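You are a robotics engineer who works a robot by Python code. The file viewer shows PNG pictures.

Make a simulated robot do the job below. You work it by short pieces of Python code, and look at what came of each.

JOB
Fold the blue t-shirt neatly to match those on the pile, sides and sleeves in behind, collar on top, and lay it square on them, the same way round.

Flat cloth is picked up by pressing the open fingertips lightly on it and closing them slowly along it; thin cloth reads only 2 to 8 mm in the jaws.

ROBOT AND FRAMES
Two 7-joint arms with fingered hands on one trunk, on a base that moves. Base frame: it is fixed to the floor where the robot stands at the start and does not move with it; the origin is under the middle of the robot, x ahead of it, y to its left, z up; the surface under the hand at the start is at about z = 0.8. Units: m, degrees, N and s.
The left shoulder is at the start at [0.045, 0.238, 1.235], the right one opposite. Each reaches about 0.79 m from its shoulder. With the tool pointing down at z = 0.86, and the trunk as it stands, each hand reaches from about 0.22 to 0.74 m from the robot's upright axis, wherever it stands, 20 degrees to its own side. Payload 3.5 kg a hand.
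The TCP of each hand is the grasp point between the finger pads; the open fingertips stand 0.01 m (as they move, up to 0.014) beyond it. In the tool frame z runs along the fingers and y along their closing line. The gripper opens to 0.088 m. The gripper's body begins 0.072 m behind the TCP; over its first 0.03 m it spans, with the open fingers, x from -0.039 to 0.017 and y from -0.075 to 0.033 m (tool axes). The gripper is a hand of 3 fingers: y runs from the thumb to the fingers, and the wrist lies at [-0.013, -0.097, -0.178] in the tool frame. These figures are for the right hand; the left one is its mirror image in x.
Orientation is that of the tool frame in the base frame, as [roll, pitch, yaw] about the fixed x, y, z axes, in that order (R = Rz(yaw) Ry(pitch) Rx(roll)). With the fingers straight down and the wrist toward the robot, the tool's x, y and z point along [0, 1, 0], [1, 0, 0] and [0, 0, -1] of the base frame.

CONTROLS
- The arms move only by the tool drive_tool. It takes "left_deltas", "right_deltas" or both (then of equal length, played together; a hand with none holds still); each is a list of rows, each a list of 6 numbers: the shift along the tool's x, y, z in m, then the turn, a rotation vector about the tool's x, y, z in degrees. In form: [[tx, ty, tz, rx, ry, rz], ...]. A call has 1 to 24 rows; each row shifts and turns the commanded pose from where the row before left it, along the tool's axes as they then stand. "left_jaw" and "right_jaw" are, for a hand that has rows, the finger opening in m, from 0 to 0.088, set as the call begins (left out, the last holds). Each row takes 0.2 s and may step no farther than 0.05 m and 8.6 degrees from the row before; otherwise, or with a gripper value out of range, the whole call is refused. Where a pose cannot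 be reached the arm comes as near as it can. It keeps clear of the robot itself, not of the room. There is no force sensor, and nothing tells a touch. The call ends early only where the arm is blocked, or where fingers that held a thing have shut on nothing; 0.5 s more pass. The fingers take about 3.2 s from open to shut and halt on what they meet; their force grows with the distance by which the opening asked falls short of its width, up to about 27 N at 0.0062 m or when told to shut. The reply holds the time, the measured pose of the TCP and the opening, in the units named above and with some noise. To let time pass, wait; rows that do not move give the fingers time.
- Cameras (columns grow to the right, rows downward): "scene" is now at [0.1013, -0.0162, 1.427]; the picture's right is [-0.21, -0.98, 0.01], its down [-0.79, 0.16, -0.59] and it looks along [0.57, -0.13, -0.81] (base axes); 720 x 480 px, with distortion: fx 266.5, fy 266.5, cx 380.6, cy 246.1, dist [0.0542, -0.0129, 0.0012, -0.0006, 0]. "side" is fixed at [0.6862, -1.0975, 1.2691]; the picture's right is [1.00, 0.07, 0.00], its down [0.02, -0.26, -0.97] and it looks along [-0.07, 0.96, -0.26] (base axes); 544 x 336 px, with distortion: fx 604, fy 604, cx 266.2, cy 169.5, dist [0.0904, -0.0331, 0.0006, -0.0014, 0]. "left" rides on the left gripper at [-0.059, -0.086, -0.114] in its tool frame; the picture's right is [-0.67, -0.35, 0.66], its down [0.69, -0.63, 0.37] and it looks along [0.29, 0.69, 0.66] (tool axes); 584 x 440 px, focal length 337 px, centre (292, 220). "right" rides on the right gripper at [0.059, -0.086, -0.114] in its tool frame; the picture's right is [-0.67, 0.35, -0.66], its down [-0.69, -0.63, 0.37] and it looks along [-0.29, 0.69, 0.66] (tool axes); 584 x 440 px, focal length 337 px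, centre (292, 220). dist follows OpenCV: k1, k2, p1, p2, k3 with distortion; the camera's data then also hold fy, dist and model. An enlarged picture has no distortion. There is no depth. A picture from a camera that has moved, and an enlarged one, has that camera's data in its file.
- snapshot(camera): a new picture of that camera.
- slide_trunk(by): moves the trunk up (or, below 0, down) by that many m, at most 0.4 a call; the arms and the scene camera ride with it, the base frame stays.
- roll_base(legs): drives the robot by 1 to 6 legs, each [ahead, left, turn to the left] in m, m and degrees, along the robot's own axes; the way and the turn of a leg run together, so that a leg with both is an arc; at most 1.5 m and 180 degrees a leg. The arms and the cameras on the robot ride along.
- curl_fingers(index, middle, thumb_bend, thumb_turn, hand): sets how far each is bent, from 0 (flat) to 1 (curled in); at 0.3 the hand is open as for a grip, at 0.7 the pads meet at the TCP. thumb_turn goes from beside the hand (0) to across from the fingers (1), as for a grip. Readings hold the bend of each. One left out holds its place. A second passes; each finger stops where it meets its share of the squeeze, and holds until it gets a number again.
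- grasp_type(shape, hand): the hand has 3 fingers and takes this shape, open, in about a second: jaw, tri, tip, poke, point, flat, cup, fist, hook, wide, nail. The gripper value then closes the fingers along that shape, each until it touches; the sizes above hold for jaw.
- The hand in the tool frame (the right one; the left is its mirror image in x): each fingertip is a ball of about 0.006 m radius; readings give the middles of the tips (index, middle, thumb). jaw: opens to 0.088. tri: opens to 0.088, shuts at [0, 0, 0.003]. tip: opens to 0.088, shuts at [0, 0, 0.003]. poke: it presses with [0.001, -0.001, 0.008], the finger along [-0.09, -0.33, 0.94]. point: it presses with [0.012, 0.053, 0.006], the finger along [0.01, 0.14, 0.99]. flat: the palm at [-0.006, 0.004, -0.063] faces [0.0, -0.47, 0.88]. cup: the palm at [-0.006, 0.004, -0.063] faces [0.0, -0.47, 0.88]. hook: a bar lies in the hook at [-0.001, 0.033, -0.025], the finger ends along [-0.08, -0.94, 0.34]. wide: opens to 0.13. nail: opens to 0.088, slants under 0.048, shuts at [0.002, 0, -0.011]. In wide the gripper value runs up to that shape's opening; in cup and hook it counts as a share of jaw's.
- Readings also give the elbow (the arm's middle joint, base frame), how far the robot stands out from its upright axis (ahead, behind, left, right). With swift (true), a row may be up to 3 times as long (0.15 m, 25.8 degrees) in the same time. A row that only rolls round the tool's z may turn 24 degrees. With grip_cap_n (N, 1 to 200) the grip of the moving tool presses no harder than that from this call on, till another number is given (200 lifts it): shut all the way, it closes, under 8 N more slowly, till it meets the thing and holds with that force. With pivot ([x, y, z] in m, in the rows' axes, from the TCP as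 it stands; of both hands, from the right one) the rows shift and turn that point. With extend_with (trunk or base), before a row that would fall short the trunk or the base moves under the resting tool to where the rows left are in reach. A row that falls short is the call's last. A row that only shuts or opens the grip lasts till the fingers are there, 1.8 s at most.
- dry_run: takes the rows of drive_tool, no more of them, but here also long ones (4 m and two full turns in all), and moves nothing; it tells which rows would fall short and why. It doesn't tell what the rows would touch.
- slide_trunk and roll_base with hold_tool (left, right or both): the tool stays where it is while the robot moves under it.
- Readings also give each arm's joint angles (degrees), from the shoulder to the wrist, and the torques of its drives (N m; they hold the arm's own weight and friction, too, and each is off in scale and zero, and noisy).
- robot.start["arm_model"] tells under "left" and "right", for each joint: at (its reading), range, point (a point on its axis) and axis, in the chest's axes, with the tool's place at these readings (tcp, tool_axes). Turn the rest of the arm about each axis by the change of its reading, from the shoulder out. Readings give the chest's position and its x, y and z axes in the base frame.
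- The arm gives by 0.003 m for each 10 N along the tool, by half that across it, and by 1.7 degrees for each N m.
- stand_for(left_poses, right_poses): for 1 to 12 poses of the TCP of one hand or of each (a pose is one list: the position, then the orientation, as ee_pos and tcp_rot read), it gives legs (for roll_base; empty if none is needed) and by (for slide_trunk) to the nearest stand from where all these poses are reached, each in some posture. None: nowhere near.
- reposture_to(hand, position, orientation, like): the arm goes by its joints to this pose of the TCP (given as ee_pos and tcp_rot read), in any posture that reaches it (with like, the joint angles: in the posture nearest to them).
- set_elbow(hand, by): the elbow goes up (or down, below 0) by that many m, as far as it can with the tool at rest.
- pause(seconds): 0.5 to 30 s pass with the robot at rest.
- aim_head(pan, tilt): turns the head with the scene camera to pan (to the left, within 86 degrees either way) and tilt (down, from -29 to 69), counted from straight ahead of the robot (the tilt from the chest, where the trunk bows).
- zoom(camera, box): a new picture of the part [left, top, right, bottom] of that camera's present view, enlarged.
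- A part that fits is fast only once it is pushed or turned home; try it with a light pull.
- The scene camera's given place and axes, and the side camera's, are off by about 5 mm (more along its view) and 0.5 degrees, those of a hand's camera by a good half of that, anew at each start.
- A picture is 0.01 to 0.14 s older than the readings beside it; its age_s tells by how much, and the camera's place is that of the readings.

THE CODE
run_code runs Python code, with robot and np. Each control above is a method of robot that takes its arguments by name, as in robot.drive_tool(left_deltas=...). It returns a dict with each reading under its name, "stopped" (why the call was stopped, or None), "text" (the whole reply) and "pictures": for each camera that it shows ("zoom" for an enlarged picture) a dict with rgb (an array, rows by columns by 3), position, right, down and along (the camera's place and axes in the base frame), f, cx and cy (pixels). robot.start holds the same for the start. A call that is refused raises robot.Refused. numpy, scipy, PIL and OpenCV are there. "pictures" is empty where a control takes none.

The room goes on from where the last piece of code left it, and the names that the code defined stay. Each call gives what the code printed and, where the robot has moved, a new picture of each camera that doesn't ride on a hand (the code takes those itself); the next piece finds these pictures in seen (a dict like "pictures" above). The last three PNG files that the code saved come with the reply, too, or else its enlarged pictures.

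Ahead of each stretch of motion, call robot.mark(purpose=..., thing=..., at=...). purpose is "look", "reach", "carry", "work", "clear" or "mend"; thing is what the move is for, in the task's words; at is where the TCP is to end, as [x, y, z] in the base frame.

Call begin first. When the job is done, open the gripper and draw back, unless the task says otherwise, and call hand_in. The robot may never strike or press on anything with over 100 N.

Request:
begin()

```text
The code runs in /workdir/runs/start0.
clock: 0.0
left_ee_pos: [0.4423, 0.1749, 1.0486]
left_tcp_rot: [180.0, 0.0, 90.0]
left_grip_width: 0.0877
left_shape: jaw
left_bend: [0.3, 0.3, 0.3, 0.97]
left_fingertips: [[-0.0051, 0.0495, 0.0019], [0.0093, 0.0499, 0.0032], [0.0, -0.0495, 0.0008]]
left_joint angles: [52.9, 57.2, -41.4, 129.7, 84.5, -116.4, 107.8]
left_joint torques: [9.67, 4.1, 4.46, 1.38, -0.37, -0.03, -0.03]
left_elbow: [0.247, 0.447, 1.152]
right_ee_pos: [0.468, -0.2146, 1.0536]
right_tcp_rot: [-179.9, 0.0, 90.0]
right_grip_width: 0.0877
right_shape: jaw
right_bend: [0.3, 0.3, 0.3, 0.97]
right_fingertips: [[0.0042, 0.0494, 0.0025], [-0.0096, 0.0505, 0.0025], [0.0003, -0.0504, 0.001]]
right_joint angles: [37.0, 35.7, -12.4, 123.7, 84.1, -138.6, 91.0]
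right_joint torques: [12.41, 6.53, 5.36, 0.75, -0.11, 0.08, 0.15]
right_elbow: [0.225, -0.388, 1.043]
trunk travel left (down, up): [-0.305, 0.15]
robot x, y, heading: [-0.0013, 0.0001, 0.3]
stands out: [0.53, 0.23, 0.52, 0.46]
chest position: [-0.0086, 0.0001, 1.2295]
chest axes: [[0.998, 0.0, -0.0634], [0.0, 1.0, -0.0001], [0.0634, 0.0001, 0.998]]
head pan, tilt: [-11.9, 50.4]
at 0 s; pictures: scene, side
```

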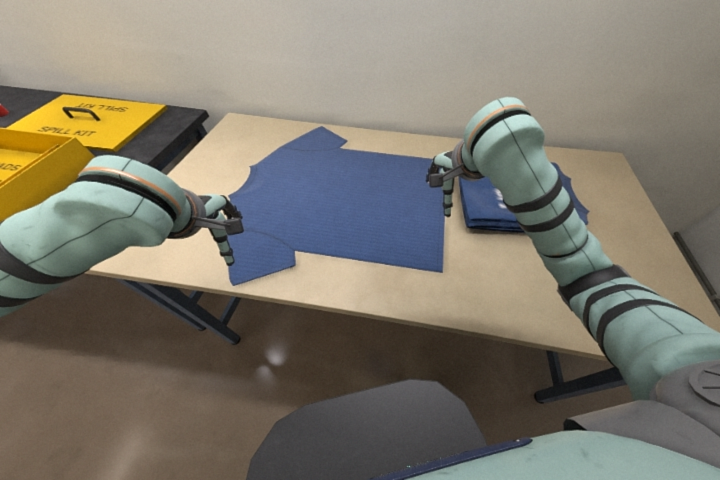

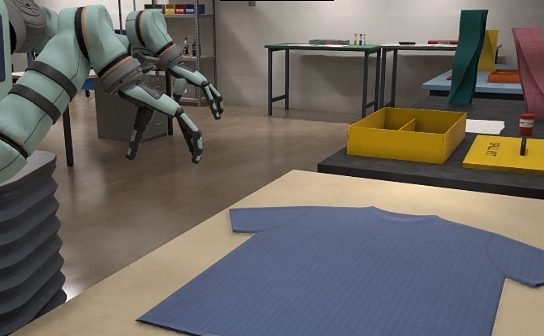

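```python
from PIL import Image
import cv2
print(robot.start.keys())
for k,v in robot.start['pictures'].items():
    print(k,{a:b for a,b in v.items() if a!='rgb'})
def save(p,name,scale=1):
    im=Image.fromarray(np.asarray(p['rgb']).astype(np.uint8))
    if scale!=1: im=im.resize((int(im.width*scale),int(im.height*scale)),Image.LANCZOS)
    im.save(name)
z1=robot.zoom(camera='scene',box=[420,110,620,260])
print(z1['text'])
save(z1['pictures']['zoom'],'z1.png')
z2=robot.zoom(camera='scene',box=[190,100,470,310])
save(z2['pictures']['zoom'],'z2.png')
r=robot.snapshot(camera='right'); save(r['pictures']['right'],'r.png')
print(robot.start['arm_model'])
```

```text
dict_keys(['stopped', 'text', 'clock', 'left_ee_pos', 'left_tcp_rot', 'left_grip_width', 'left_shape', 'left_bend', 'left_fingertips', 'left_joint angles', 'left_joint torques', 'left_elbow', 'right_ee_pos', 'right_tcp_rot', 'right_grip_width', 'right_shape', 'right_bend', 'right_fingertips', 'right_joint angles', 'right_joint torques', 'right_elbow', 'trunk travel left (down, up)', 'robot x, y, heading', 'stands out', 'chest position', 'chest axes', 'head pan, tilt', 'pictures', 'arm_model'])
scene {'position': array([ 0.1013, -0.0162,  1.427 ]), 'right': array([-0.2054, -0.9786,  0.0131]), 'down': array([-0.7926,  0.1585, -0.5888]), 'along': array([ 0.5741, -0.1314, -0.8082]), 'f': 266.5, 'cx': 380.6, 'cy': 246.1, 'fy': 266.5, 'dist': array([ 0.0542, -0.0129,  0.0012, -0.0006,  0.    ]), 'model': 'radial', 'age_s': 0.088}
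right {'position': array([ 0.3826, -0.1562,  1.1682]), 'right': array([ 0.3501, -0.6695,  0.6551]), 'down': array([-0.6302, -0.6858, -0.3641]), 'along': array([ 0.693 , -0.2853, -0.662 ]), 'f': 336.9, 'cx': 292.0, 'cy': 220.0, 'age_s': 0.069}
left {'position': array([0.3577, 0.1167, 1.163 ]), 'right': array([-0.3487, -0.6697, -0.6556]), 'down': array([-0.6298,  0.6855, -0.3653]), 'along': array([ 0.6941,  0.2856, -0.6609]), 'f': 336.9, 'cx': 292.0, 'cy': 220.0, 'age_s': 0.086}
side {'position': array([ 0.6862, -1.0975,  1.2691]), 'right': array([0.9974, 0.0727, 0.    ]), 'down': array([ 0.0189, -0.2586, -0.9658]), 'along': array([-0.0703,  0.9632, -0.2593]), 'f': 604.0, 'cx': 266.2, 'cy': 169.5, 'fy': 604.0, 'dist': array([ 0.0904, -0.0331,  0.0006, -0.0014,  0.    ]), 'model': 'radial', 'age_s': 0.068}
3.25 times; it has an f, cx and cy of its own
{'left': {'at': [52.89, 57.18, -41.39, 129.69, 84.54, -116.42, 107.75], 'range': [[-66.0, 170.0], [-23.0, 147.0], [-147.0, 147.0], [2.0, 144.0], [-164.0, 164.0], [-164.0, 164.0], [-172.0, 172.0]], 'point': [[0.0369, 0.1729, 0.0011], [0.0528, 0.238, 0.0087], [0.1081, 0.3058, -0.0139], [0.2598, 0.4471, -0.0615], [0.308, 0.368, -0.0366], [0.3504, 0.1873, 0.0212], [0.3863, 0.1873, -0.0204]], 'axis': [[0.0007, -0.9553, -0.2956], [0.6015, -0.2357, 0.7633], [-0.6116, -0.7506, 0.2501], [-0.0121, -0.3072, -0.9516], [-0.2182, 0.9295, -0.2973], [-0.9513, 0.2638, -0.1596], [-0.6531, -0.0008, 0.7573]], 'slides': [False, False, False, False, False, False, False], 'tcp': [0.4587, 0.1747, -0.1498], 'tool_axes': [[-0.0004, 1.0, 0.0007], [0.9978, 0.0004, 0.0658], [0.0658, 0.0007, -0.9978]]}, 'right': {'at': [37.03, 35.69, -12.39, 123.7, 84.09, -138.6, 90.97], 'range': [[-66.0, 170.0], [-23.0, 147.0], [-147.0, 147.0], [2.0, 144.0], [-164.0, 164.0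], [-164.0, 164.0], [-172.0, 172.0]], 'point': [[0.0369, -0.1731, 0.001], [0.0489, -0.2393, 0.0049], [0.1007, -0.2869, -0.0518], [0.2451, -0.3878, -0.1712], [0.3052, -0.3412, -0.1127], [0.376, -0.2275, 0.0281], [0.4119, -0.2275, -0.0136]], 'axis': [[-0.0007, -0.9554, 0.2954], [-0.7969, -0.1779, -0.5774], [0.5727, -0.5268, -0.6281], [-0.0169, -0.7736, 0.6335], [0.364, 0.5853, 0.7245], [0.9827, 0.0147, 0.1848], [0.6516, 0.0001, -0.7585]], 'slides': [False, False, False, False, False, False, False], 'tcp': [0.4841, -0.2148, -0.1432], 'tool_axes': [[0.0, 1.0, 0.0001], [0.998, 0.0, 0.0639], [0.0639, 0.0001, -0.998]]}}
at 0 s; pictures: z1.png, z2.png, r.png
```

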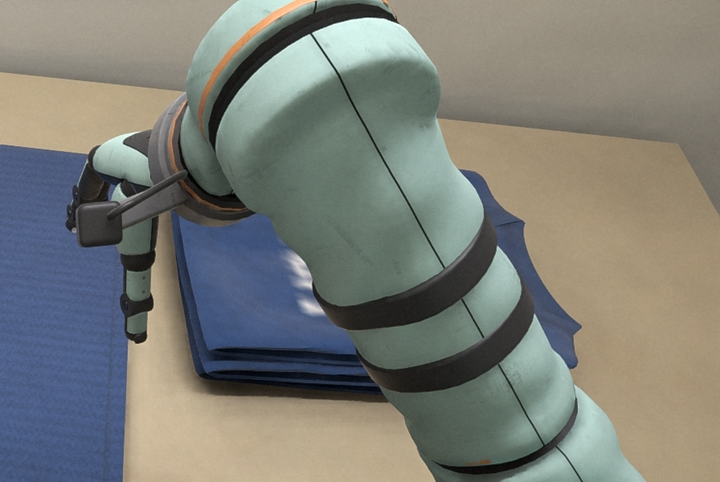

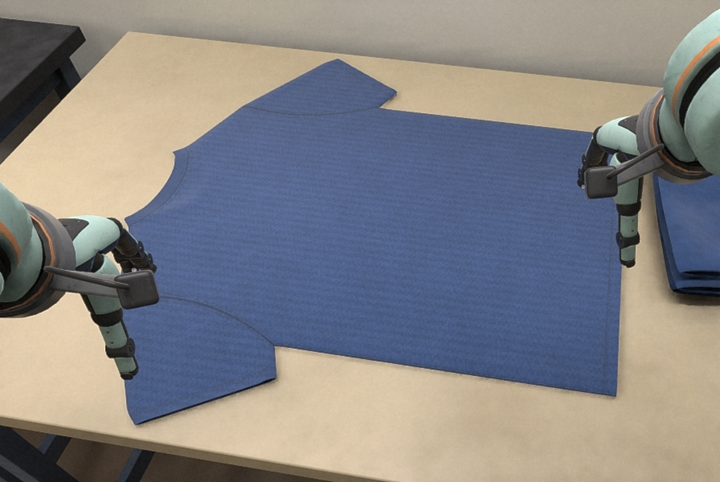

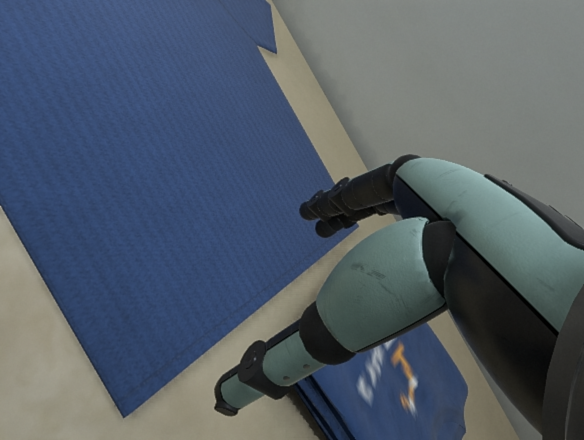

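```python
def proj(p,P):
    P=np.asarray(P,float); d=P-p['position']
    x=d@p['right']; y=d@p['down']; z=d@p['along']
    x=x/z; y=y/z
    if 'dist' in p and p['dist'] is not None:
        k1,k2,p1,p2,k3=p['dist']; r2=x*x+y*y; k=1+k1*r2+k2*r2**2+k3*r2**3
        x,y=x*k+2*p1*x*y+p2*(r2+2*x*x), y*k+p1*(r2+2*y*y)+2*p2*x*y
    return np.stack([p['cx']+p['f']*x,p['cy']+p.get('fy',p['f'])*y],-1),z
def ray(p,u,v):
    x=(u-p['cx'])/p['f']; y=(v-p['cy'])/p.get('fy',p['f'])
    if 'dist' in p and p['dist'] is not None:
        K=np.eye(3); xy=cv2.undistortPoints(np.array([[[x,y]]],float),K,np.array(p['dist'],float))[0,0]; x,y=xy
    d=p['along']+x*p['right']+y*p['down']
    return d/np.linalg.norm(d)
def bp(p,u,v,z=0.8):
    d=ray(p,u,v); t=(z-p['position'][2])/d[2]; return p['position']+t*d
def tri(obs):
    A=np.zeros((3,3)); b=np.zeros(3)
    for p,u,v in obs:
        d=ray(p,u,v); M=np.eye(3)-np.outer(d,d); A+=M; b+=M@p['position']
    X=np.linalg.solve(A,b)
    return X,[np.round(proj(p,X)[0]-[u,v],1) for p,u,v in obs]
def ortho(p,name,z=0.8,xr=(0.3,1.1),yr=(-0.8,0.6),s=800,grid=0.1):
    W=int((yr[1]-yr[0])*s); H=int((xr[1]-xr[0])*s)
    ys=yr[1]-(np.arange(W)+.5)/s; xs=xr[1]-(np.arange(H)+.5)/s
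    X,Y=np.meshgrid(xs,ys,indexing='ij')
    uv,zz=proj(p,np.stack([X,Y,np.full_like(X,z)],-1))
    d=np.stack([X,Y,np.full_like(X,z)],-1)-p['position']
    bad=(zz<0.02)|(np.hypot(d@p['right'],d@p['down'])/np.maximum(zz,1e-3)>1.9)
    uv[bad]=-100
    im=cv2.remap(np.asarray(p['rgb']).astype(np.uint8),uv[...,0].astype(np.float32),uv[...,1].astype(np.float32),cv2.INTER_CUBIC)
    im=np.ascontiguousarray(im)
    if grid:
        ov=im.copy()
        for x in np.arange(np.ceil(xr[0]/grid-1e-6)*grid,xr[1],grid):
            r=int((xr[1]-x)*s); cv2.line(ov,(0,r),(W,r),(255,255,255),1); cv2.putText(im,f'{x:.2f}',(2,r-2),0,0.4,(255,0,0),1);cv2.putText(ov,f'{x:.2f}',(2,r-2),0,0.4,(255,0,0),1)
        for y in np.arange(np.ceil(yr[0]/grid-1e-6)*grid,yr[1],grid):
            c=int((yr[1]-y)*s); cv2.line(ov,(c,0),(c,H),(255,255,255),1); cv2.putText(im,f'{y:.2f}',(c+2,12),0,0.4,(255,0,0),1);cv2.putText(ov,f'{y:.2f}',(c+2,12),0,0.4,(255,0,0),1)
        im=cv2.addWeighted(im,0.7,ov,0.3,0)
    if name: Image.fromarray(im).save(name)
    return im
S0=robot.start['pictures']
ortho(S0['scene'],'o1.png')
ortho(S0['side'],'o2.png')
ortho(S0['right'],'o3.png')
```

```text
at 0 s; pictures: o1.png, o2.png, o3.png
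```

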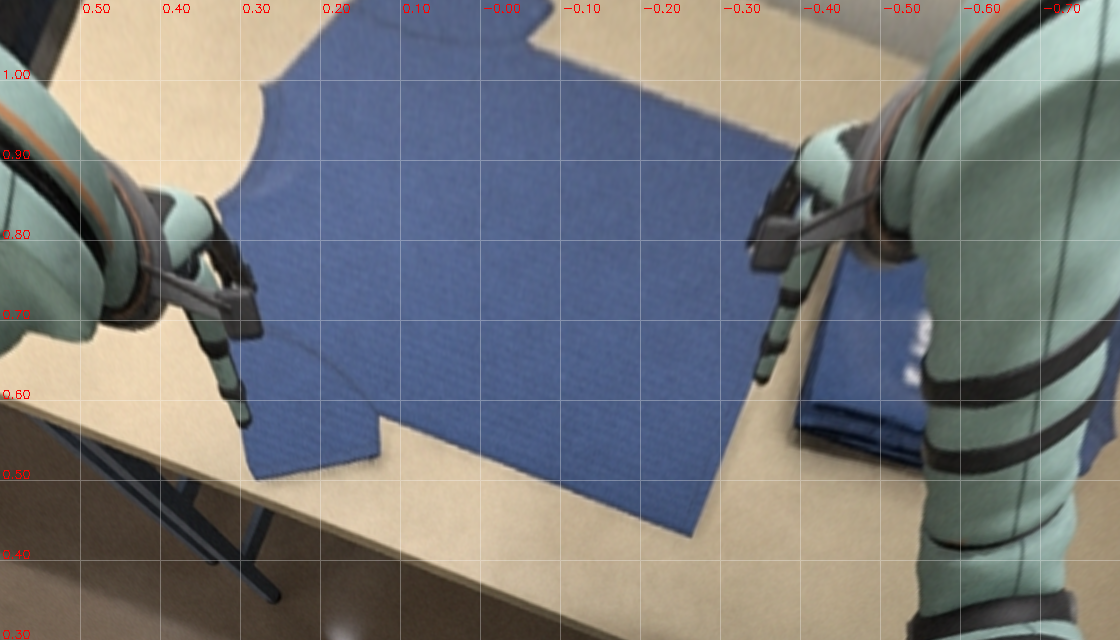

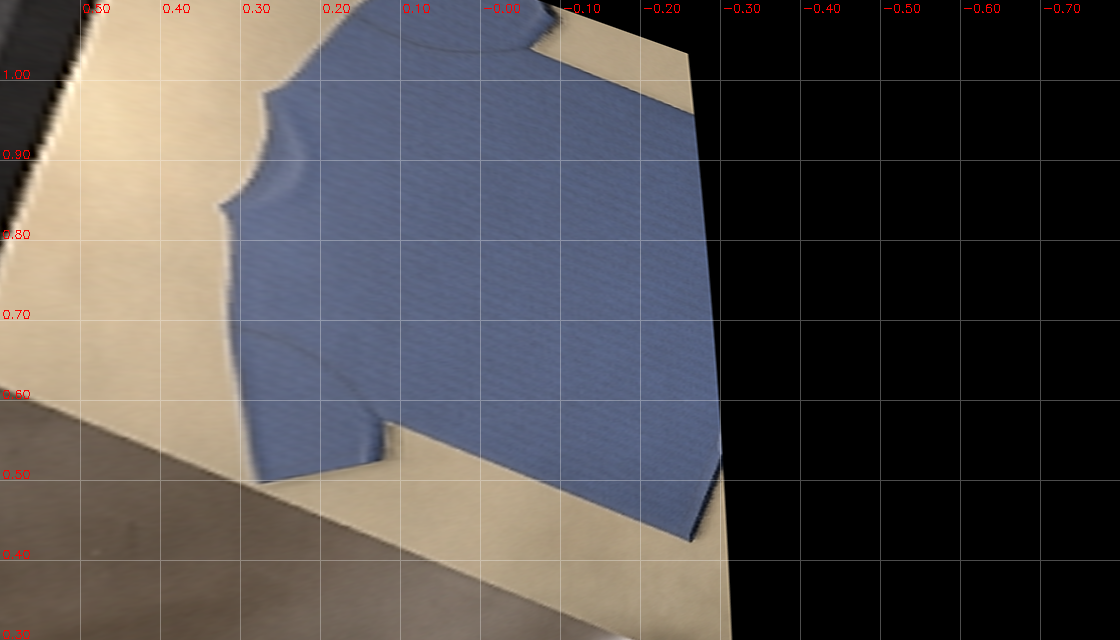

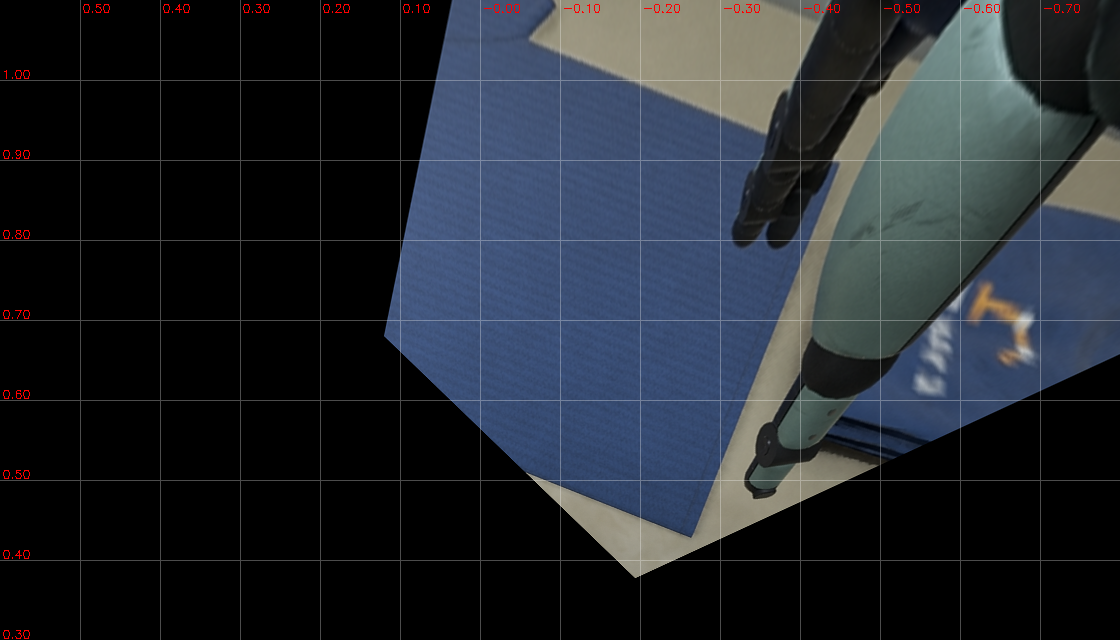

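```python
TH=np.radians(-21.0)
U=np.array([np.cos(TH),np.sin(TH),0]); V=np.array([-np.sin(TH),np.cos(TH),0]); Z=np.array([0,0,1.])
def W(u,v,z): return u*U+v*V+z*Z
def T(P): P=np.asarray(P,float); return np.array([P@U,P@V,P[2]])
def orthoT(ps,name,z=0.8,ur=(0.3,1.25),vr=(-0.7,0.8),s=800,grid=0.1,pts=None):
    if isinstance(ps,dict): ps=[ps]
    Wd=int((vr[1]-vr[0])*s); H=int((ur[1]-ur[0])*s)
    vs=vr[1]-(np.arange(Wd)+.5)/s; us=ur[1]-(np.arange(H)+.5)/s
    A,B=np.meshgrid(us,vs,indexing='ij')
    P=A[...,None]*U+B[...,None]*V+z*Z
    im=np.zeros((H,Wd,3),np.uint8)
    for p in ps:
        uv,zz=proj(p,P); d=P-p['position']; h,w=p['rgb'].shape[:2]
        bad=(zz<0.02)|(np.hypot(d@p['right'],d@p['down'])/np.maximum(zz,1e-3)>1.9)|(uv[...,0]<0)|(uv[...,1]<0)|(uv[...,0]>w-1)|(uv[...,1]>h-1)
        uv[bad]=-100
        i2=cv2.remap(np.asarray(p['rgb']).astype(np.uint8),uv[...,0].astype(np.float32),uv[...,1].astype(np.float32),cv2.INTER_CUBIC)
        im[~bad]=i2[~bad]
    if grid:
        ov=im.copy()
        for x in np.arange(np.ceil(ur[0]/grid-1e-6)*grid,ur[1],grid):
            r=int(round((ur[1]-x)*s)); cv2.line(ov,(0,r),(Wd,r),(255,255,255),1)
            for q in (im,ov): cv2.putText(q,f'{x:.2f}',(2,r-2),0,0.4,(255,0,0),1)
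        for y in np.arange(np.ceil(vr[0]/grid-1e-6)*grid,vr[1],grid):
            c=int(round((vr[1]-y)*s)); cv2.line(ov,(c,0),(c,H),(255,255,255),1)
            for q in (im,ov): cv2.putText(q,f'{y:.2f}',(c+2,12),0,0.4,(255,0,0),1)
        im=cv2.addWeighted(im,0.7,ov,0.3,0)
    if pts is not None:
        for a,b in pts: cv2.circle(im,(int((vr[1]-b)*s),int((ur[1]-a)*s)),4,(255,255,0),1)
    if name: Image.fromarray(im).save(name)
    return im
def zm(cam,box): return robot.zoom(camera=cam,box=box)['pictures']['zoom']
za=zm('scene',[200,110,380,230]); zb=zm('scene',[200,190,380,310]); zc=zm('scene',[350,110,530,230]); zd=zm('scene',[350,190,530,310]); ze=zm('scene',[450,140,630,260])
orthoT([S0['scene'],za,zb,zc,zd,ze],'o1.png')
l=robot.snapshot(camera='left')['pictures']['left']
orthoT([l],'o2.png')
orthoT([S0['right']],'o3.png')
```

```text
at 0 s; pictures: o1.png, o2.png, o3.png
```

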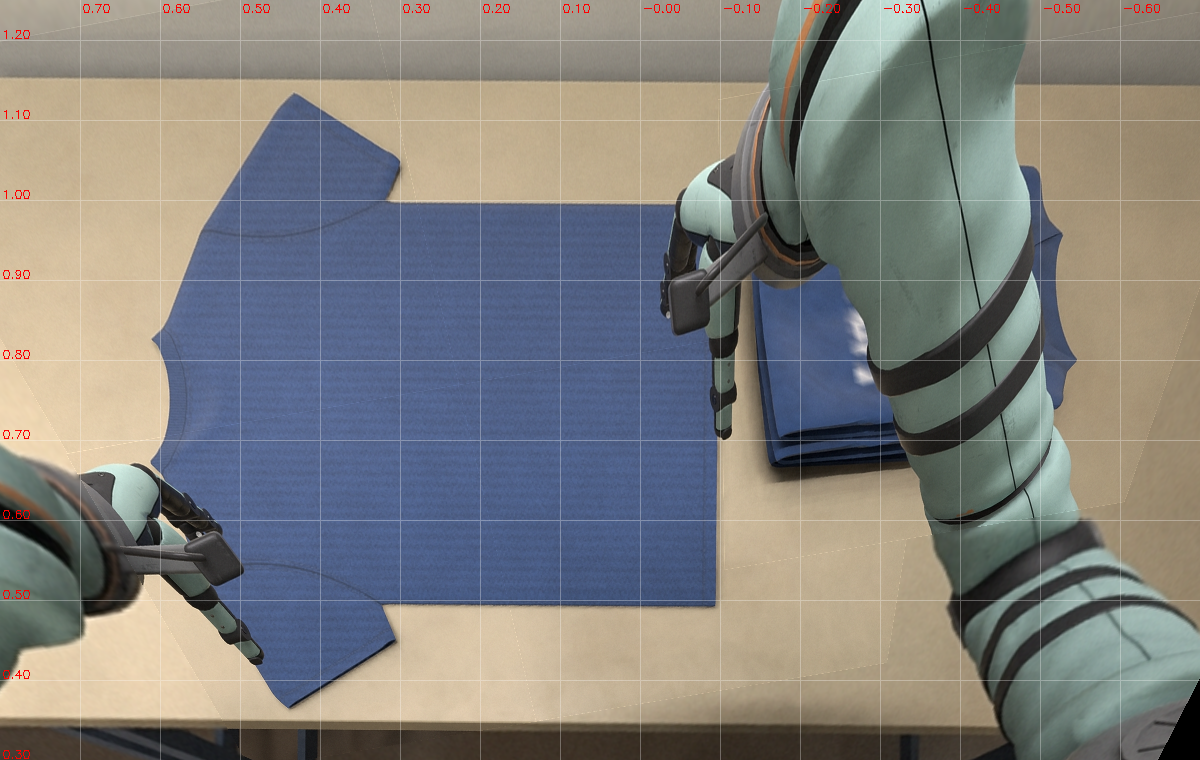

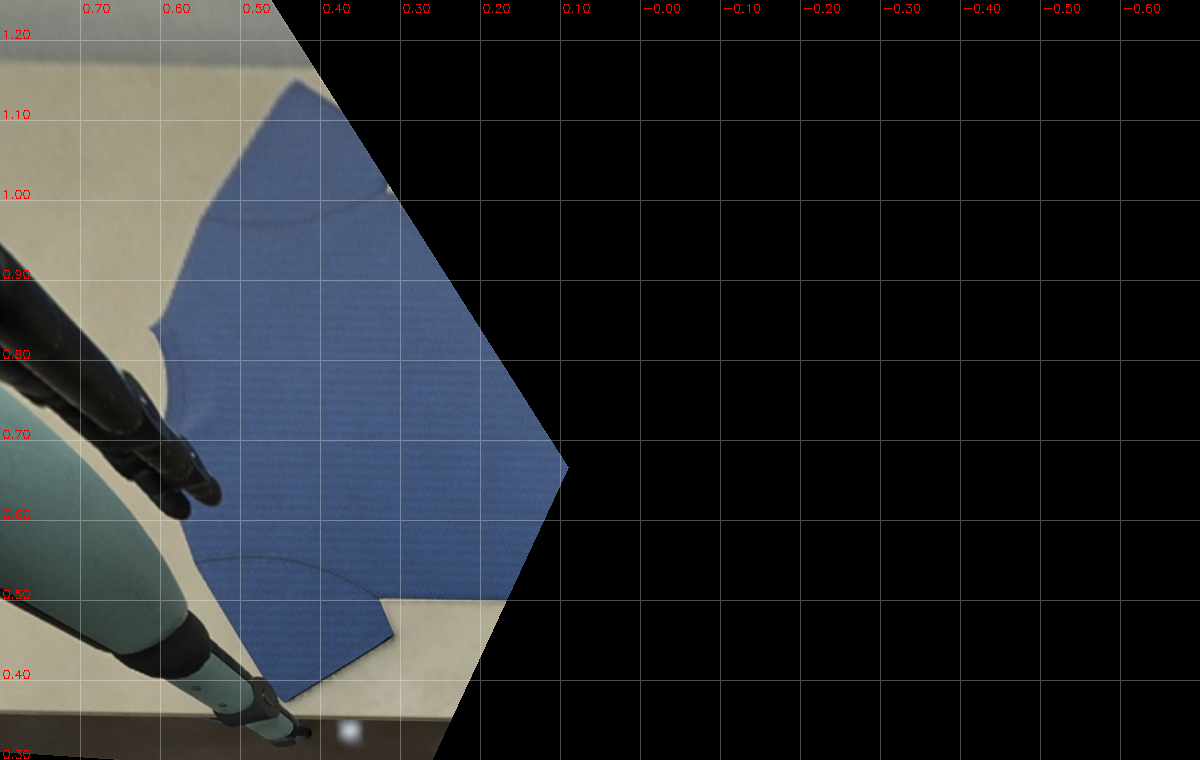

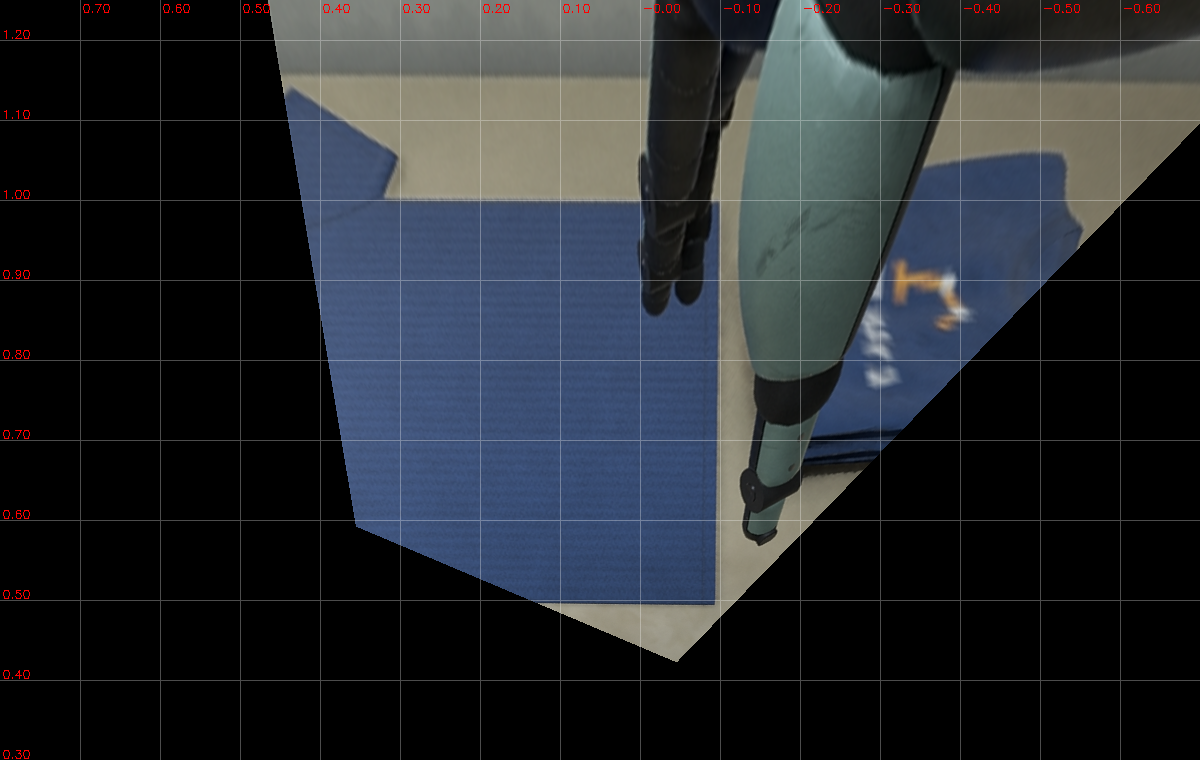

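```python
from scipy.spatial.transform import Rotation as Rot
s1=zm('side',[0,130,300,336]); save(s1,'s1.png')
s2=zm('scene',[180,260,660,480]); save(s2,'s2.png')
s3=zm('side',[110,250,260,336]); save(s3,'s3.png')
sd=S0['side']
for (a,b) in [(55,158),(57,200),(62,250),(66,295)]:
    d=ray(sd,a,b)
    for y in (-0.1,0.0):
        t=(y-sd['position'][1])/d[1]; print((a,b),np.round(sd['position']+t*d,3))
for z in (0.2,0.3,0.4): print(z,bp(S0['scene'],410,380,z),bp(S0['scene'],290,410,z),bp(S0['scene'],440,382,z))
def pose(u,v,z,yaw=0,tilt=0):
    R=Rot.from_euler('z',-21+yaw,degrees=True)*Rot.from_euler('y',-tilt,degrees=True)*Rot.from_euler('xyz',[180,0,90],degrees=True)
    return list(W(u,v,z))+list(R.as_euler('xyz',degrees=True))
for ul,ur,tilt in [(1.10,0.99,0),(1.05,0.99,0),(1.0,0.99,0),(1.05,0.99,20),(0.42,0.5,0)]:
    r=robot.stand_for(left_poses=[pose(ul,0.42,0.81,0,tilt)],right_poses=[pose(ur,-0.07,0.81,0,tilt)])
    print(ul,ur,tilt,r['text'])
```

```text
(55, 158) [ 0.247 -0.1    1.014]
(55, 158) [0.203 0.    0.989]
(57, 200) [ 0.243 -0.1    0.938]
(57, 200) [0.199 0.    0.904]
(62, 250) [ 0.244 -0.1    0.843]
(62, 250) [0.2 0.  0.8]
(66, 295) [ 0.245 -0.1    0.755]
(66, 295) [0.201 0.    0.703]
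0.2 [ 0.27924797 -0.19441592  0.2       ] [0.27689112 0.2870977  0.2       ] [ 0.24787491 -0.3135839   0.2       ]
0.3 [ 0.26474529 -0.17989139  0.3       ] [0.26258051 0.26237906 0.3       ] [ 0.23592912 -0.28934724  0.3       ]
0.4 [ 0.2502426  -0.16536687  0.4       ] [0.24826991 0.23766042 0.4       ] [ 0.22398332 -0.26511057  0.4       ]
1.1 0.99 0 legs: None
by: None
1.05 0.99 0 legs: None
by: None
1.0 0.99 0 legs: [[0.3, 0.075, 0.0], [0.0, 0.0, -15.0]]
by: -0.2
1.05 0.99 20 legs: [[0.3, 0.075, 0.0], [0.0, 0.0, -30.0]]
by: -0.2
0.42 0.5 0 legs: []
by: -0.1
at 0 s; pictures: scene, side, s1.png, s2.png, s3.png
```

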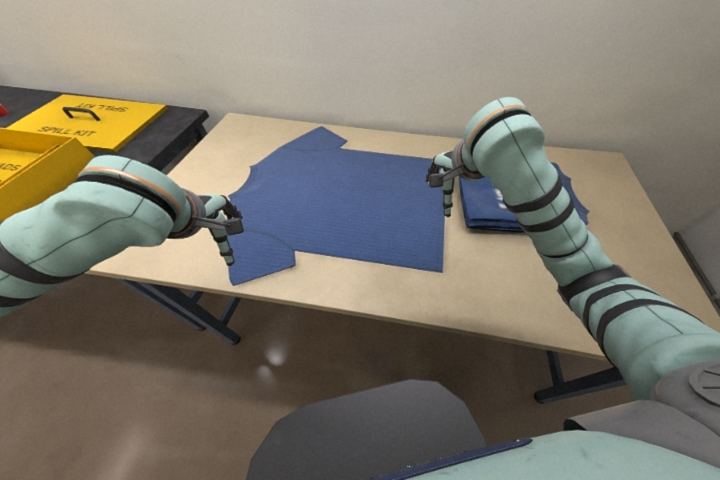

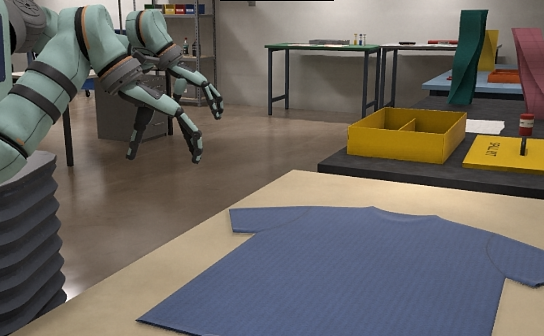

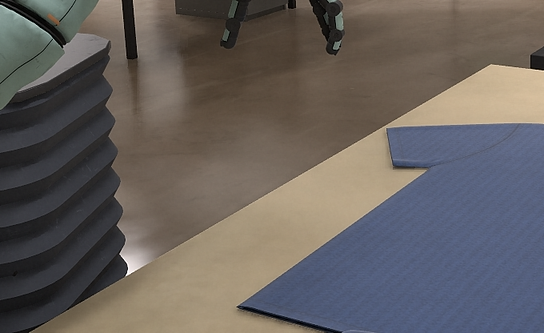

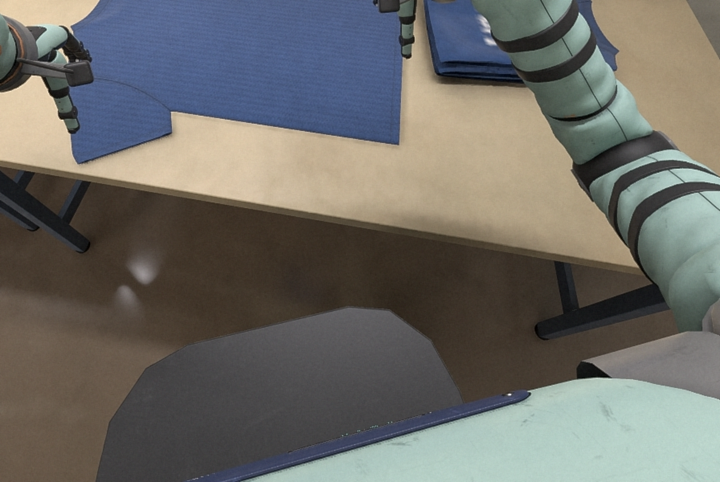

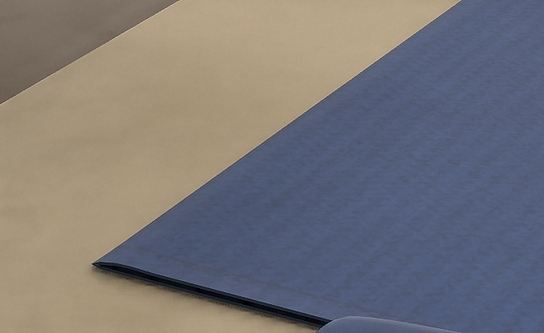

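```python
def poseB(x,y,z,yaw=0,tilt=0):
    R=Rot.from_euler('z',yaw,degrees=True)*Rot.from_euler('y',-tilt,degrees=True)*Rot.from_euler('xyz',[180,0,90],degrees=True)
    return [x,y,z]+list(R.as_euler('xyz',degrees=True))
for tilt in (0,15,30):
    for x in (0.68,0.72,0.76,0.80,0.84,0.88):
        r=robot.stand_for(left_poses=[poseB(x,0.25,0.81,0,tilt)])
        print(tilt,x,r['text'].replace('\n',' | '))
for x in (0.2,0.25,0.3,0.35):
    r=robot.stand_for(left_poses=[poseB(x,0.25,0.86,0,0)]); print('near',x,r['text'].replace('\n',' | '))
# hem corner triangulation
zh=zm('scene',[420,250,470,284]); save(zh,'zh.png')
rh=zm('right',[80,370,173,440]); save(rh,'rh.png')
sh=zm('side',[110,290,184,336]); save(sh,'sh.png')
```

```text
0 0.68 legs: [] | by: -0.2
0 0.72 legs: [] | by: -0.3
0 0.76 legs: [[0.075, 0.0, 0.0]] | by: -0.2
0 0.8 legs: [[0.075, 0.0, 0.0]] | by: -0.3
0 0.84 legs: [[0.15, 0.0, 0.0]] | by: -0.2
0 0.88 legs: [[0.225, 0.0, 0.0]] | by: -0.2
15 0.68 legs: [] | by: -0.2
15 0.72 legs: [] | by: -0.2
15 0.76 legs: [] | by: -0.3
15 0.8 legs: [[0.075, 0.0, 0.0]] | by: -0.2
15 0.84 legs: [[0.075, 0.0, 0.0]] | by: -0.3
15 0.88 legs: [[0.15, 0.0, 0.0]] | by: -0.2
30 0.68 legs: [] | by: -0.2
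30 0.72 legs: [] | by: -0.2
30 0.76 legs: [] | by: -0.2
30 0.8 legs: [] | by: -0.3
30 0.84 legs: [[0.075, 0.0, 0.0]] | by: -0.3
30 0.88 legs: [[0.075, 0.0, 0.0]] | by: -0.3
near 0.2 legs: [] | by: 0.1
near 0.25 legs: [] | by: 0.0
near 0.3 legs: [] | by: 0.0
near 0.35 legs: [] | by: 0.0
at 0 s; pictures: scene, side, zh.png, rh.png, sh.png
```

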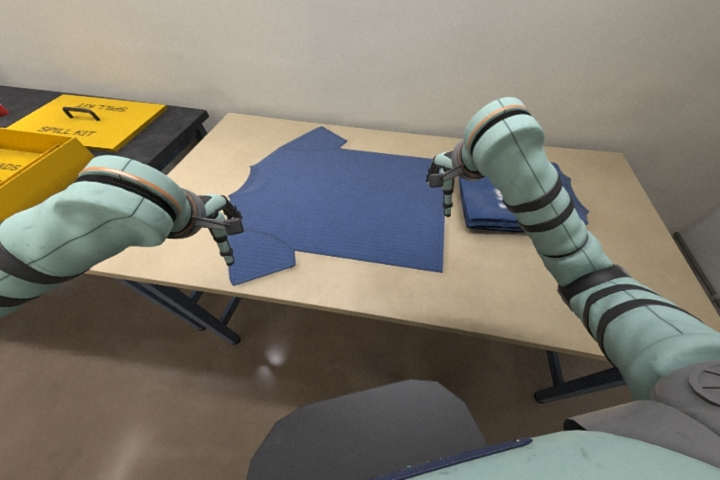

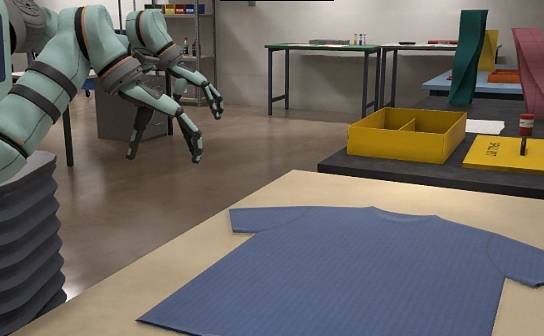

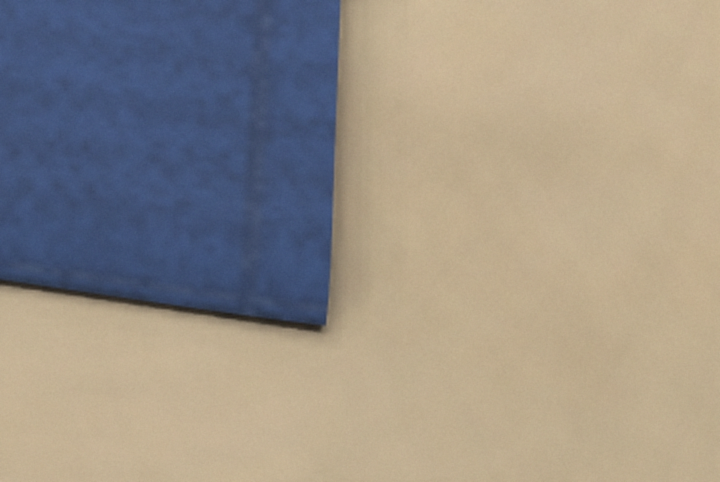

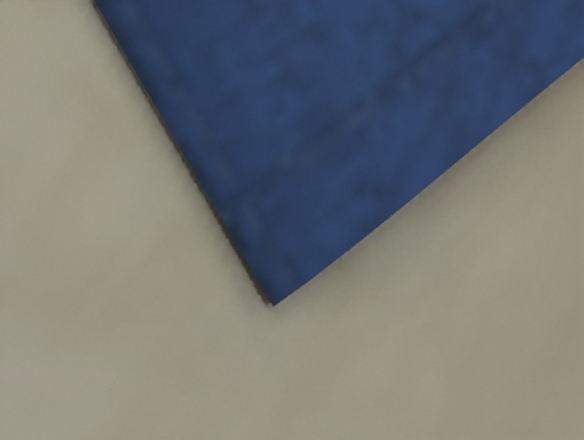

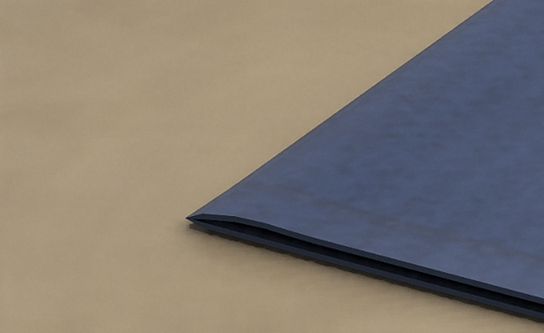

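```python
X,res=tri([(zh,327,324),(rh,274,305),(sh,186,218)]); print(X,T(X),res)
X,res=tri([(zh,327,324),(rh,274,305)]); print(X,T(X),res)
X,res=tri([(rh,274,305),(sh,186,218)]); print(X,T(X),res)
a1=zm('scene',[215,240,305,300]); save(a1,'a1.png')
uv,_=proj(l,W(0.43,0.37,0.8)); print(uv)
a2=zm('left',[int(uv[0]-90),min(int(uv[1]-68),440-136),int(uv[0]+90),min(int(uv[1]+68),440)]); save(a2,'a2.png')
a3=zm('side',[215,195,296,245]); save(a3,'a3.png')
```

```text
[ 0.42520272 -0.2649493   0.80058116] [ 0.49191028 -0.09497245  0.80058116] [array([2.7, 0.8]), array([-8.6, 17.7]), array([12., -2.])]
[ 0.42795972 -0.26618786  0.79580484] [ 0.49492802 -0.09514073  0.79580484] [array([-1. ,  0.1]), array([0.9, 1.4])]
[ 0.4251054  -0.26526242  0.80064803] [ 0.49193163 -0.09529965  0.80064803] [array([-7.2, 19.6]), array([11.1, -1.5])]
[403.11051787 283.85060697]
at 0 s; pictures: a1.png, a2.png, a3.png
```

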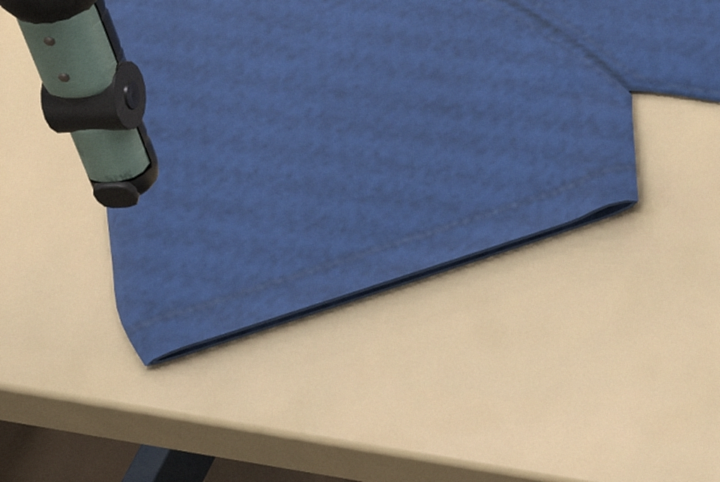

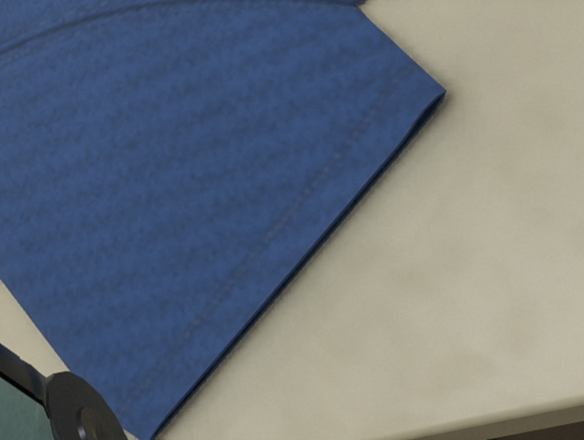

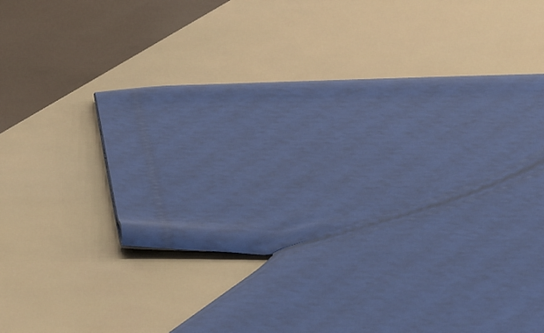

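```python
for obs in ([(a1,637,203),(a2,446,92),(a3,121,247)],[(a1,637,203),(a2,446,92)],[(a1,148,365),(a3,94,94)],[(a1,631,92),(a2,358,6),(a3,273,254)]):
    X,res=tri(obs); print(np.round(T(X),4),res)
p1=zm('scene',[450,190,540,250]); save(p1,'p1.png')
p2=zm('right',[270,290,490,440]); save(p2,'p2.png')
p3=zm('scene',[530,155,620,235]); save(p3,'p3.png')
```

```text
[0.4498 0.3039 0.8014] [array([ 1.6, -2.4]), array([13. , 10.1]), array([11.7, -6.4])]
[0.4588 0.3099 0.7876] [array([ 3.7, -5.2]), array([0.2, 6.3])]
[0.3638 0.4377 0.7989] [array([2.6, 4.2]), array([ 2.8, -2.7])]
[0.4945 0.3223 0.7998] [array([ 2.2, -2.4]), array([8.6, 8. ]), array([ 8.6, -6.1])]
at 0 s; pictures: p1.png, p2.png, p3.png
```

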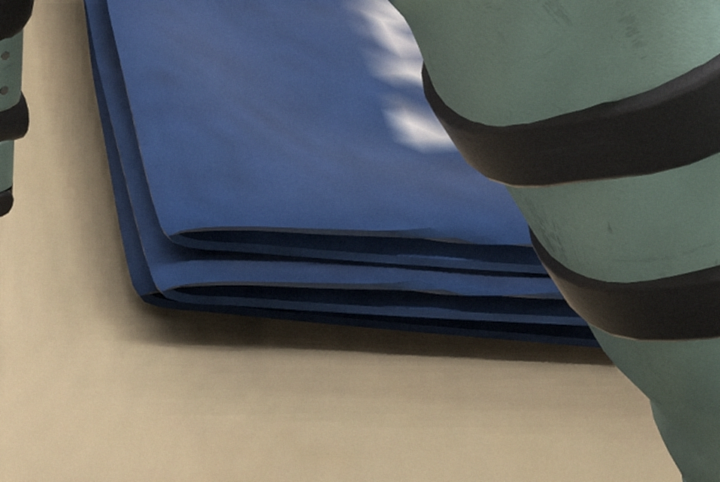

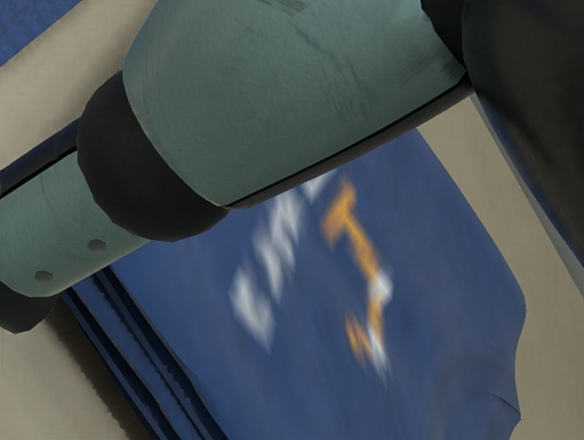

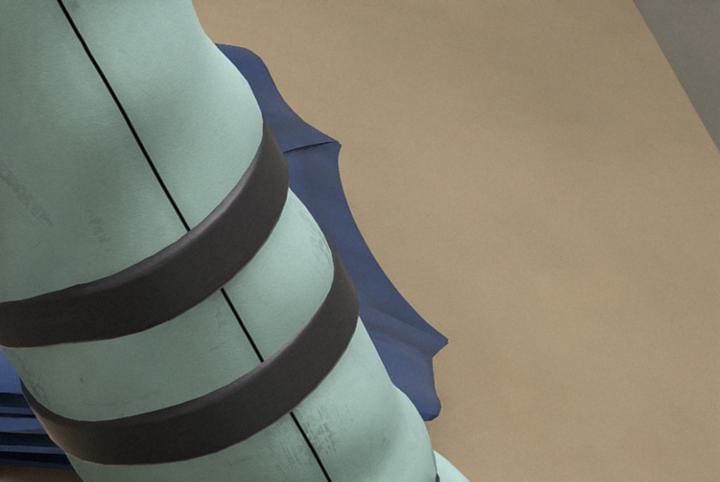

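```python
ST={'r':robot.start}
def upd(r):
    ST['r']=r
    if r.get('stopped'): print('STOPPED',r['stopped'])
    return r
def basepose():
    x,y,h=ST['r']['robot x, y, heading']; return np.array([x,y,0.]),h
def leg_to(u,v,head):
    p,h=basepose(); d=W(u,v,0)-p; th=np.radians(head-h)
    b=Rot.from_euler('z',-(np.radians(h)+th/2)).apply(d)
    k=1 if abs(th)<1e-4 else (th/2)/np.sin(th/2)
    return [float(b[0]*k),float(b[1]*k),float(head-h)]
def show():
    r=ST['r']; p,h=basepose()
    print('t',r['clock'],'base uv',np.round(T(p)[:2],3),h,'chest',np.round(T(r['chest position']),3),np.round(r['chest axes'][2],3),'trunk',r['trunk travel left (down, up)'])
    for s in ('left','right'):
        print(s,'uvz',np.round(T(r[s+'_ee_pos']),4),'rot',r[s+'_tcp_rot'],'w',r[s+'_grip_width'],'elbow',np.round(T(r[s+'_elbow']),3))
        print('   q',r[s+'_joint angles'],'tau',r[s+'_joint torques'],'tips',r[s+'_fingertips'])
lg=leg_to(-0.03,0.18,-21.0); print(lg)
robot.mark(purpose='reach',thing='blue t-shirt, near sleeve and hem corner',at=[float(a) for a in W(0.40,0.42,0.81)])
r=upd(robot.roll_base(legs=[lg])); show()
```

```text
[0.005108575992909156, 0.18363447581302844, -21.3]
t 2.0 base uv [-0.028  0.182] -21.2 chest [-0.036  0.182  1.23 ] [ 0.06  -0.021  0.998] trunk [-0.305, 0.15]
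left uvz [0.4151 0.3557 1.0485] rot [-179.9, 0.1, 68.9] w 0.0877 elbow [0.22  0.626 1.152]
   q [53.0, 57.2, -41.4, 129.6, 84.7, -116.4, 107.7] tau [9.31, 4.45, 4.54, 1.85, -0.31, -0.07, 0.0] tips [[-0.0051, 0.0495, 0.0019], [0.0093, 0.0499, 0.0032], [0.0, -0.0495, 0.0008]]
right uvz [ 0.4395 -0.0337  1.0538] rot [-179.8, 0.1, 68.9] w 0.0877 elbow [ 0.196 -0.207  1.043]
   q [37.1, 35.7, -12.4, 123.7, 84.2, -138.7, 91.0] tau [12.28, 7.46, 5.52, 1.05, -0.06, 0.03, 0.18] tips [[0.0042, 0.0494, 0.0025], [-0.0096, 0.0505, 0.0025], [0.0003, -0.0504, 0.001]]
at 2 s; pictures: scene, side
```

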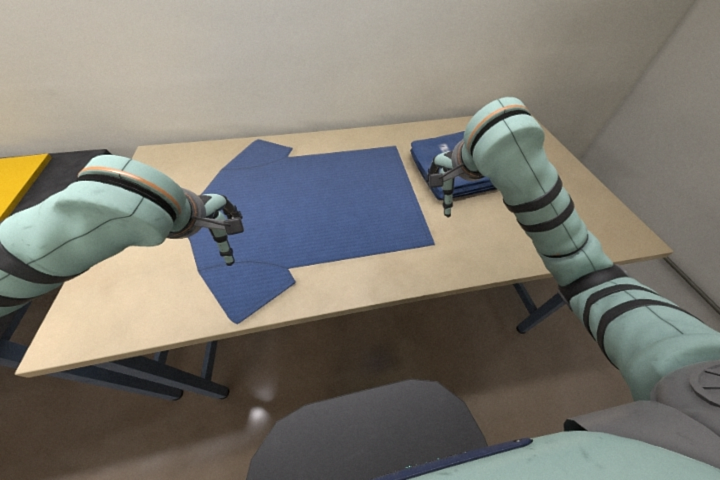

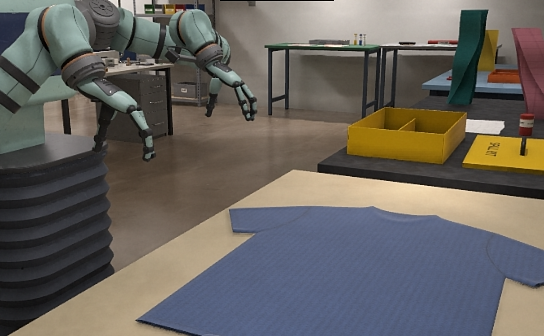

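```python
from scipy.spatial.transform import Slerp
R0=Rot.from_euler('xyz',[180,0,90],degrees=True)
def ori(yaw=0,tilt=0,lean=0):
    # yaw about vertical (rel. to table), tilt>0: fingers point toward tool +y (away from the wrist), lean: about the closing line
    return Rot.from_euler('z',-21+yaw,degrees=True)*Rot.from_euler('y',-tilt,degrees=True)*Rot.from_euler('x',lean,degrees=True)*R0
def PS(u,v,z,yaw=0,tilt=0,lean=0): return (W(u,v,z),ori(yaw,tilt,lean))
def aslist(p): return [float(a) for a in p[0]]+[float(a) for a in p[1].as_euler('xyz',degrees=True)]
def meas(s):
    r=ST['r']; return (np.array(r[s+'_ee_pos'],float),Rot.from_euler('xyz',r[s+'_tcp_rot'],degrees=True))
CMD={}
def sync(hands=('left','right')):
    for s in hands: CMD[s]=meas(s)
def rows(start,poses):
    out=[];p,R=start
    for q,Q in poses:
        out.append([float(a) for a in R.inv().apply(q-p)]+[float(a) for a in (R.inv()*Q).as_rotvec(degrees=True)]); p,R=q,Q
    return out
def interp(a,b,n,ease=True):
    sl=Slerp([0,1],Rot.concatenate([a[1],b[1]])); out=[]
    for i in range(1,n+1):
        t=i/n
        if ease: t=0.5*t+0.5*(3*t*t-2*t**3)
        out.append((a[0]+(b[0]-a[0])*t,sl(t)))
    return out
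from scipy.interpolate import PchipInterpolator, CubicSpline
def spline(keys,ks):
    # keys: poses incl. start; ks: row index of each (ks[0]=0)
    P=PchipInterpolator(ks,np.array([k[0] for k in keys]))
    Rr=keys[0][1]; rv=np.array([(Rr.inv()*k[1]).as_rotvec() for k in keys]); Q=PchipInterpolator(ks,rv)
    return [(P(i),Rr*Rot.from_rotvec(Q(i))) for i in range(1,ks[-1]+1)]
def go(L=None,R=None,lj=None,rj=None,dry=False,**kw):
    a={}
    if L is not None: a['left_deltas']=rows(CMD['left'],L)
    if R is not None: a['right_deltas']=rows(CMD['right'],R)
    for k,v in a.items():
        v=np.array(v); m=(np.linalg.norm(v[:,:3],axis=1).max(),np.linalg.norm(v[:,3:],axis=1).max())
        if dry or m[0]>0.05 or m[1]>8.6: print(k,len(v),'max step',np.round(m,3))
    if dry:
        r=robot.dry_run(**a); print(r['text']); return r
    if lj is not None: a['left_jaw']=lj
    if rj is not None: a['right_jaw']=rj
    r=upd(robot.drive_tool(**a,**kw))
    if L is not None: CMD['left']=L[-1]
    if R is not None: CMD['right']=R[-1]
    for s,x in (('left',L),('right',R)):
        if x is not None:
            m=meas(s); print(s,'err mm',np.round(T(m[0]-CMD[s][0])*1000,1),'deg',np.round(np.degrees((m[1]*CMD[s][1].inv()).magnitude()),2),'w',r[s+'_grip_width'])
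    return r
def mark(purpose,thing,p): robot.mark(purpose=purpose,thing=thing,at=[float(a) for a in p[0]])
for tl in (-20,-30,-40):
    Lp=[PS(0.41,0.42,0.805),PS(0.24,0.42,0.92),PS(0.40,0.42,0.99),PS(0.59,0.42,0.825,0,tl)]
    Rp=[PS(0.52,-0.075,0.805),PS(0.33,-0.075,0.85),PS(0.40,-0.075,0.88),PS(0.48,-0.075,0.825,0,tl)]
    print(tl,robot.stand_for(left_poses=[aslist(p) for p in Lp],right_poses=[aslist(p) for p in Rp])['text'])
zp=zm('scene',[400,120,520,210]); save(zp,'zp.png')
orthoT([seen['scene']],'o1.png')
```

```text
-20 legs: [[0.15, -0.225, 0.0], [0.0, 0.0, -15.0]]
by: 0.0
-30 legs: [[0.15, -0.225, 0.0], [0.0, 0.0, -15.0]]
by: 0.0
-40 legs: [[0.15, -0.225, 0.0], [0.0, 0.0, -15.0]]
by: 0.0
at 2 s; pictures: scene, side, zp.png, o1.png
```

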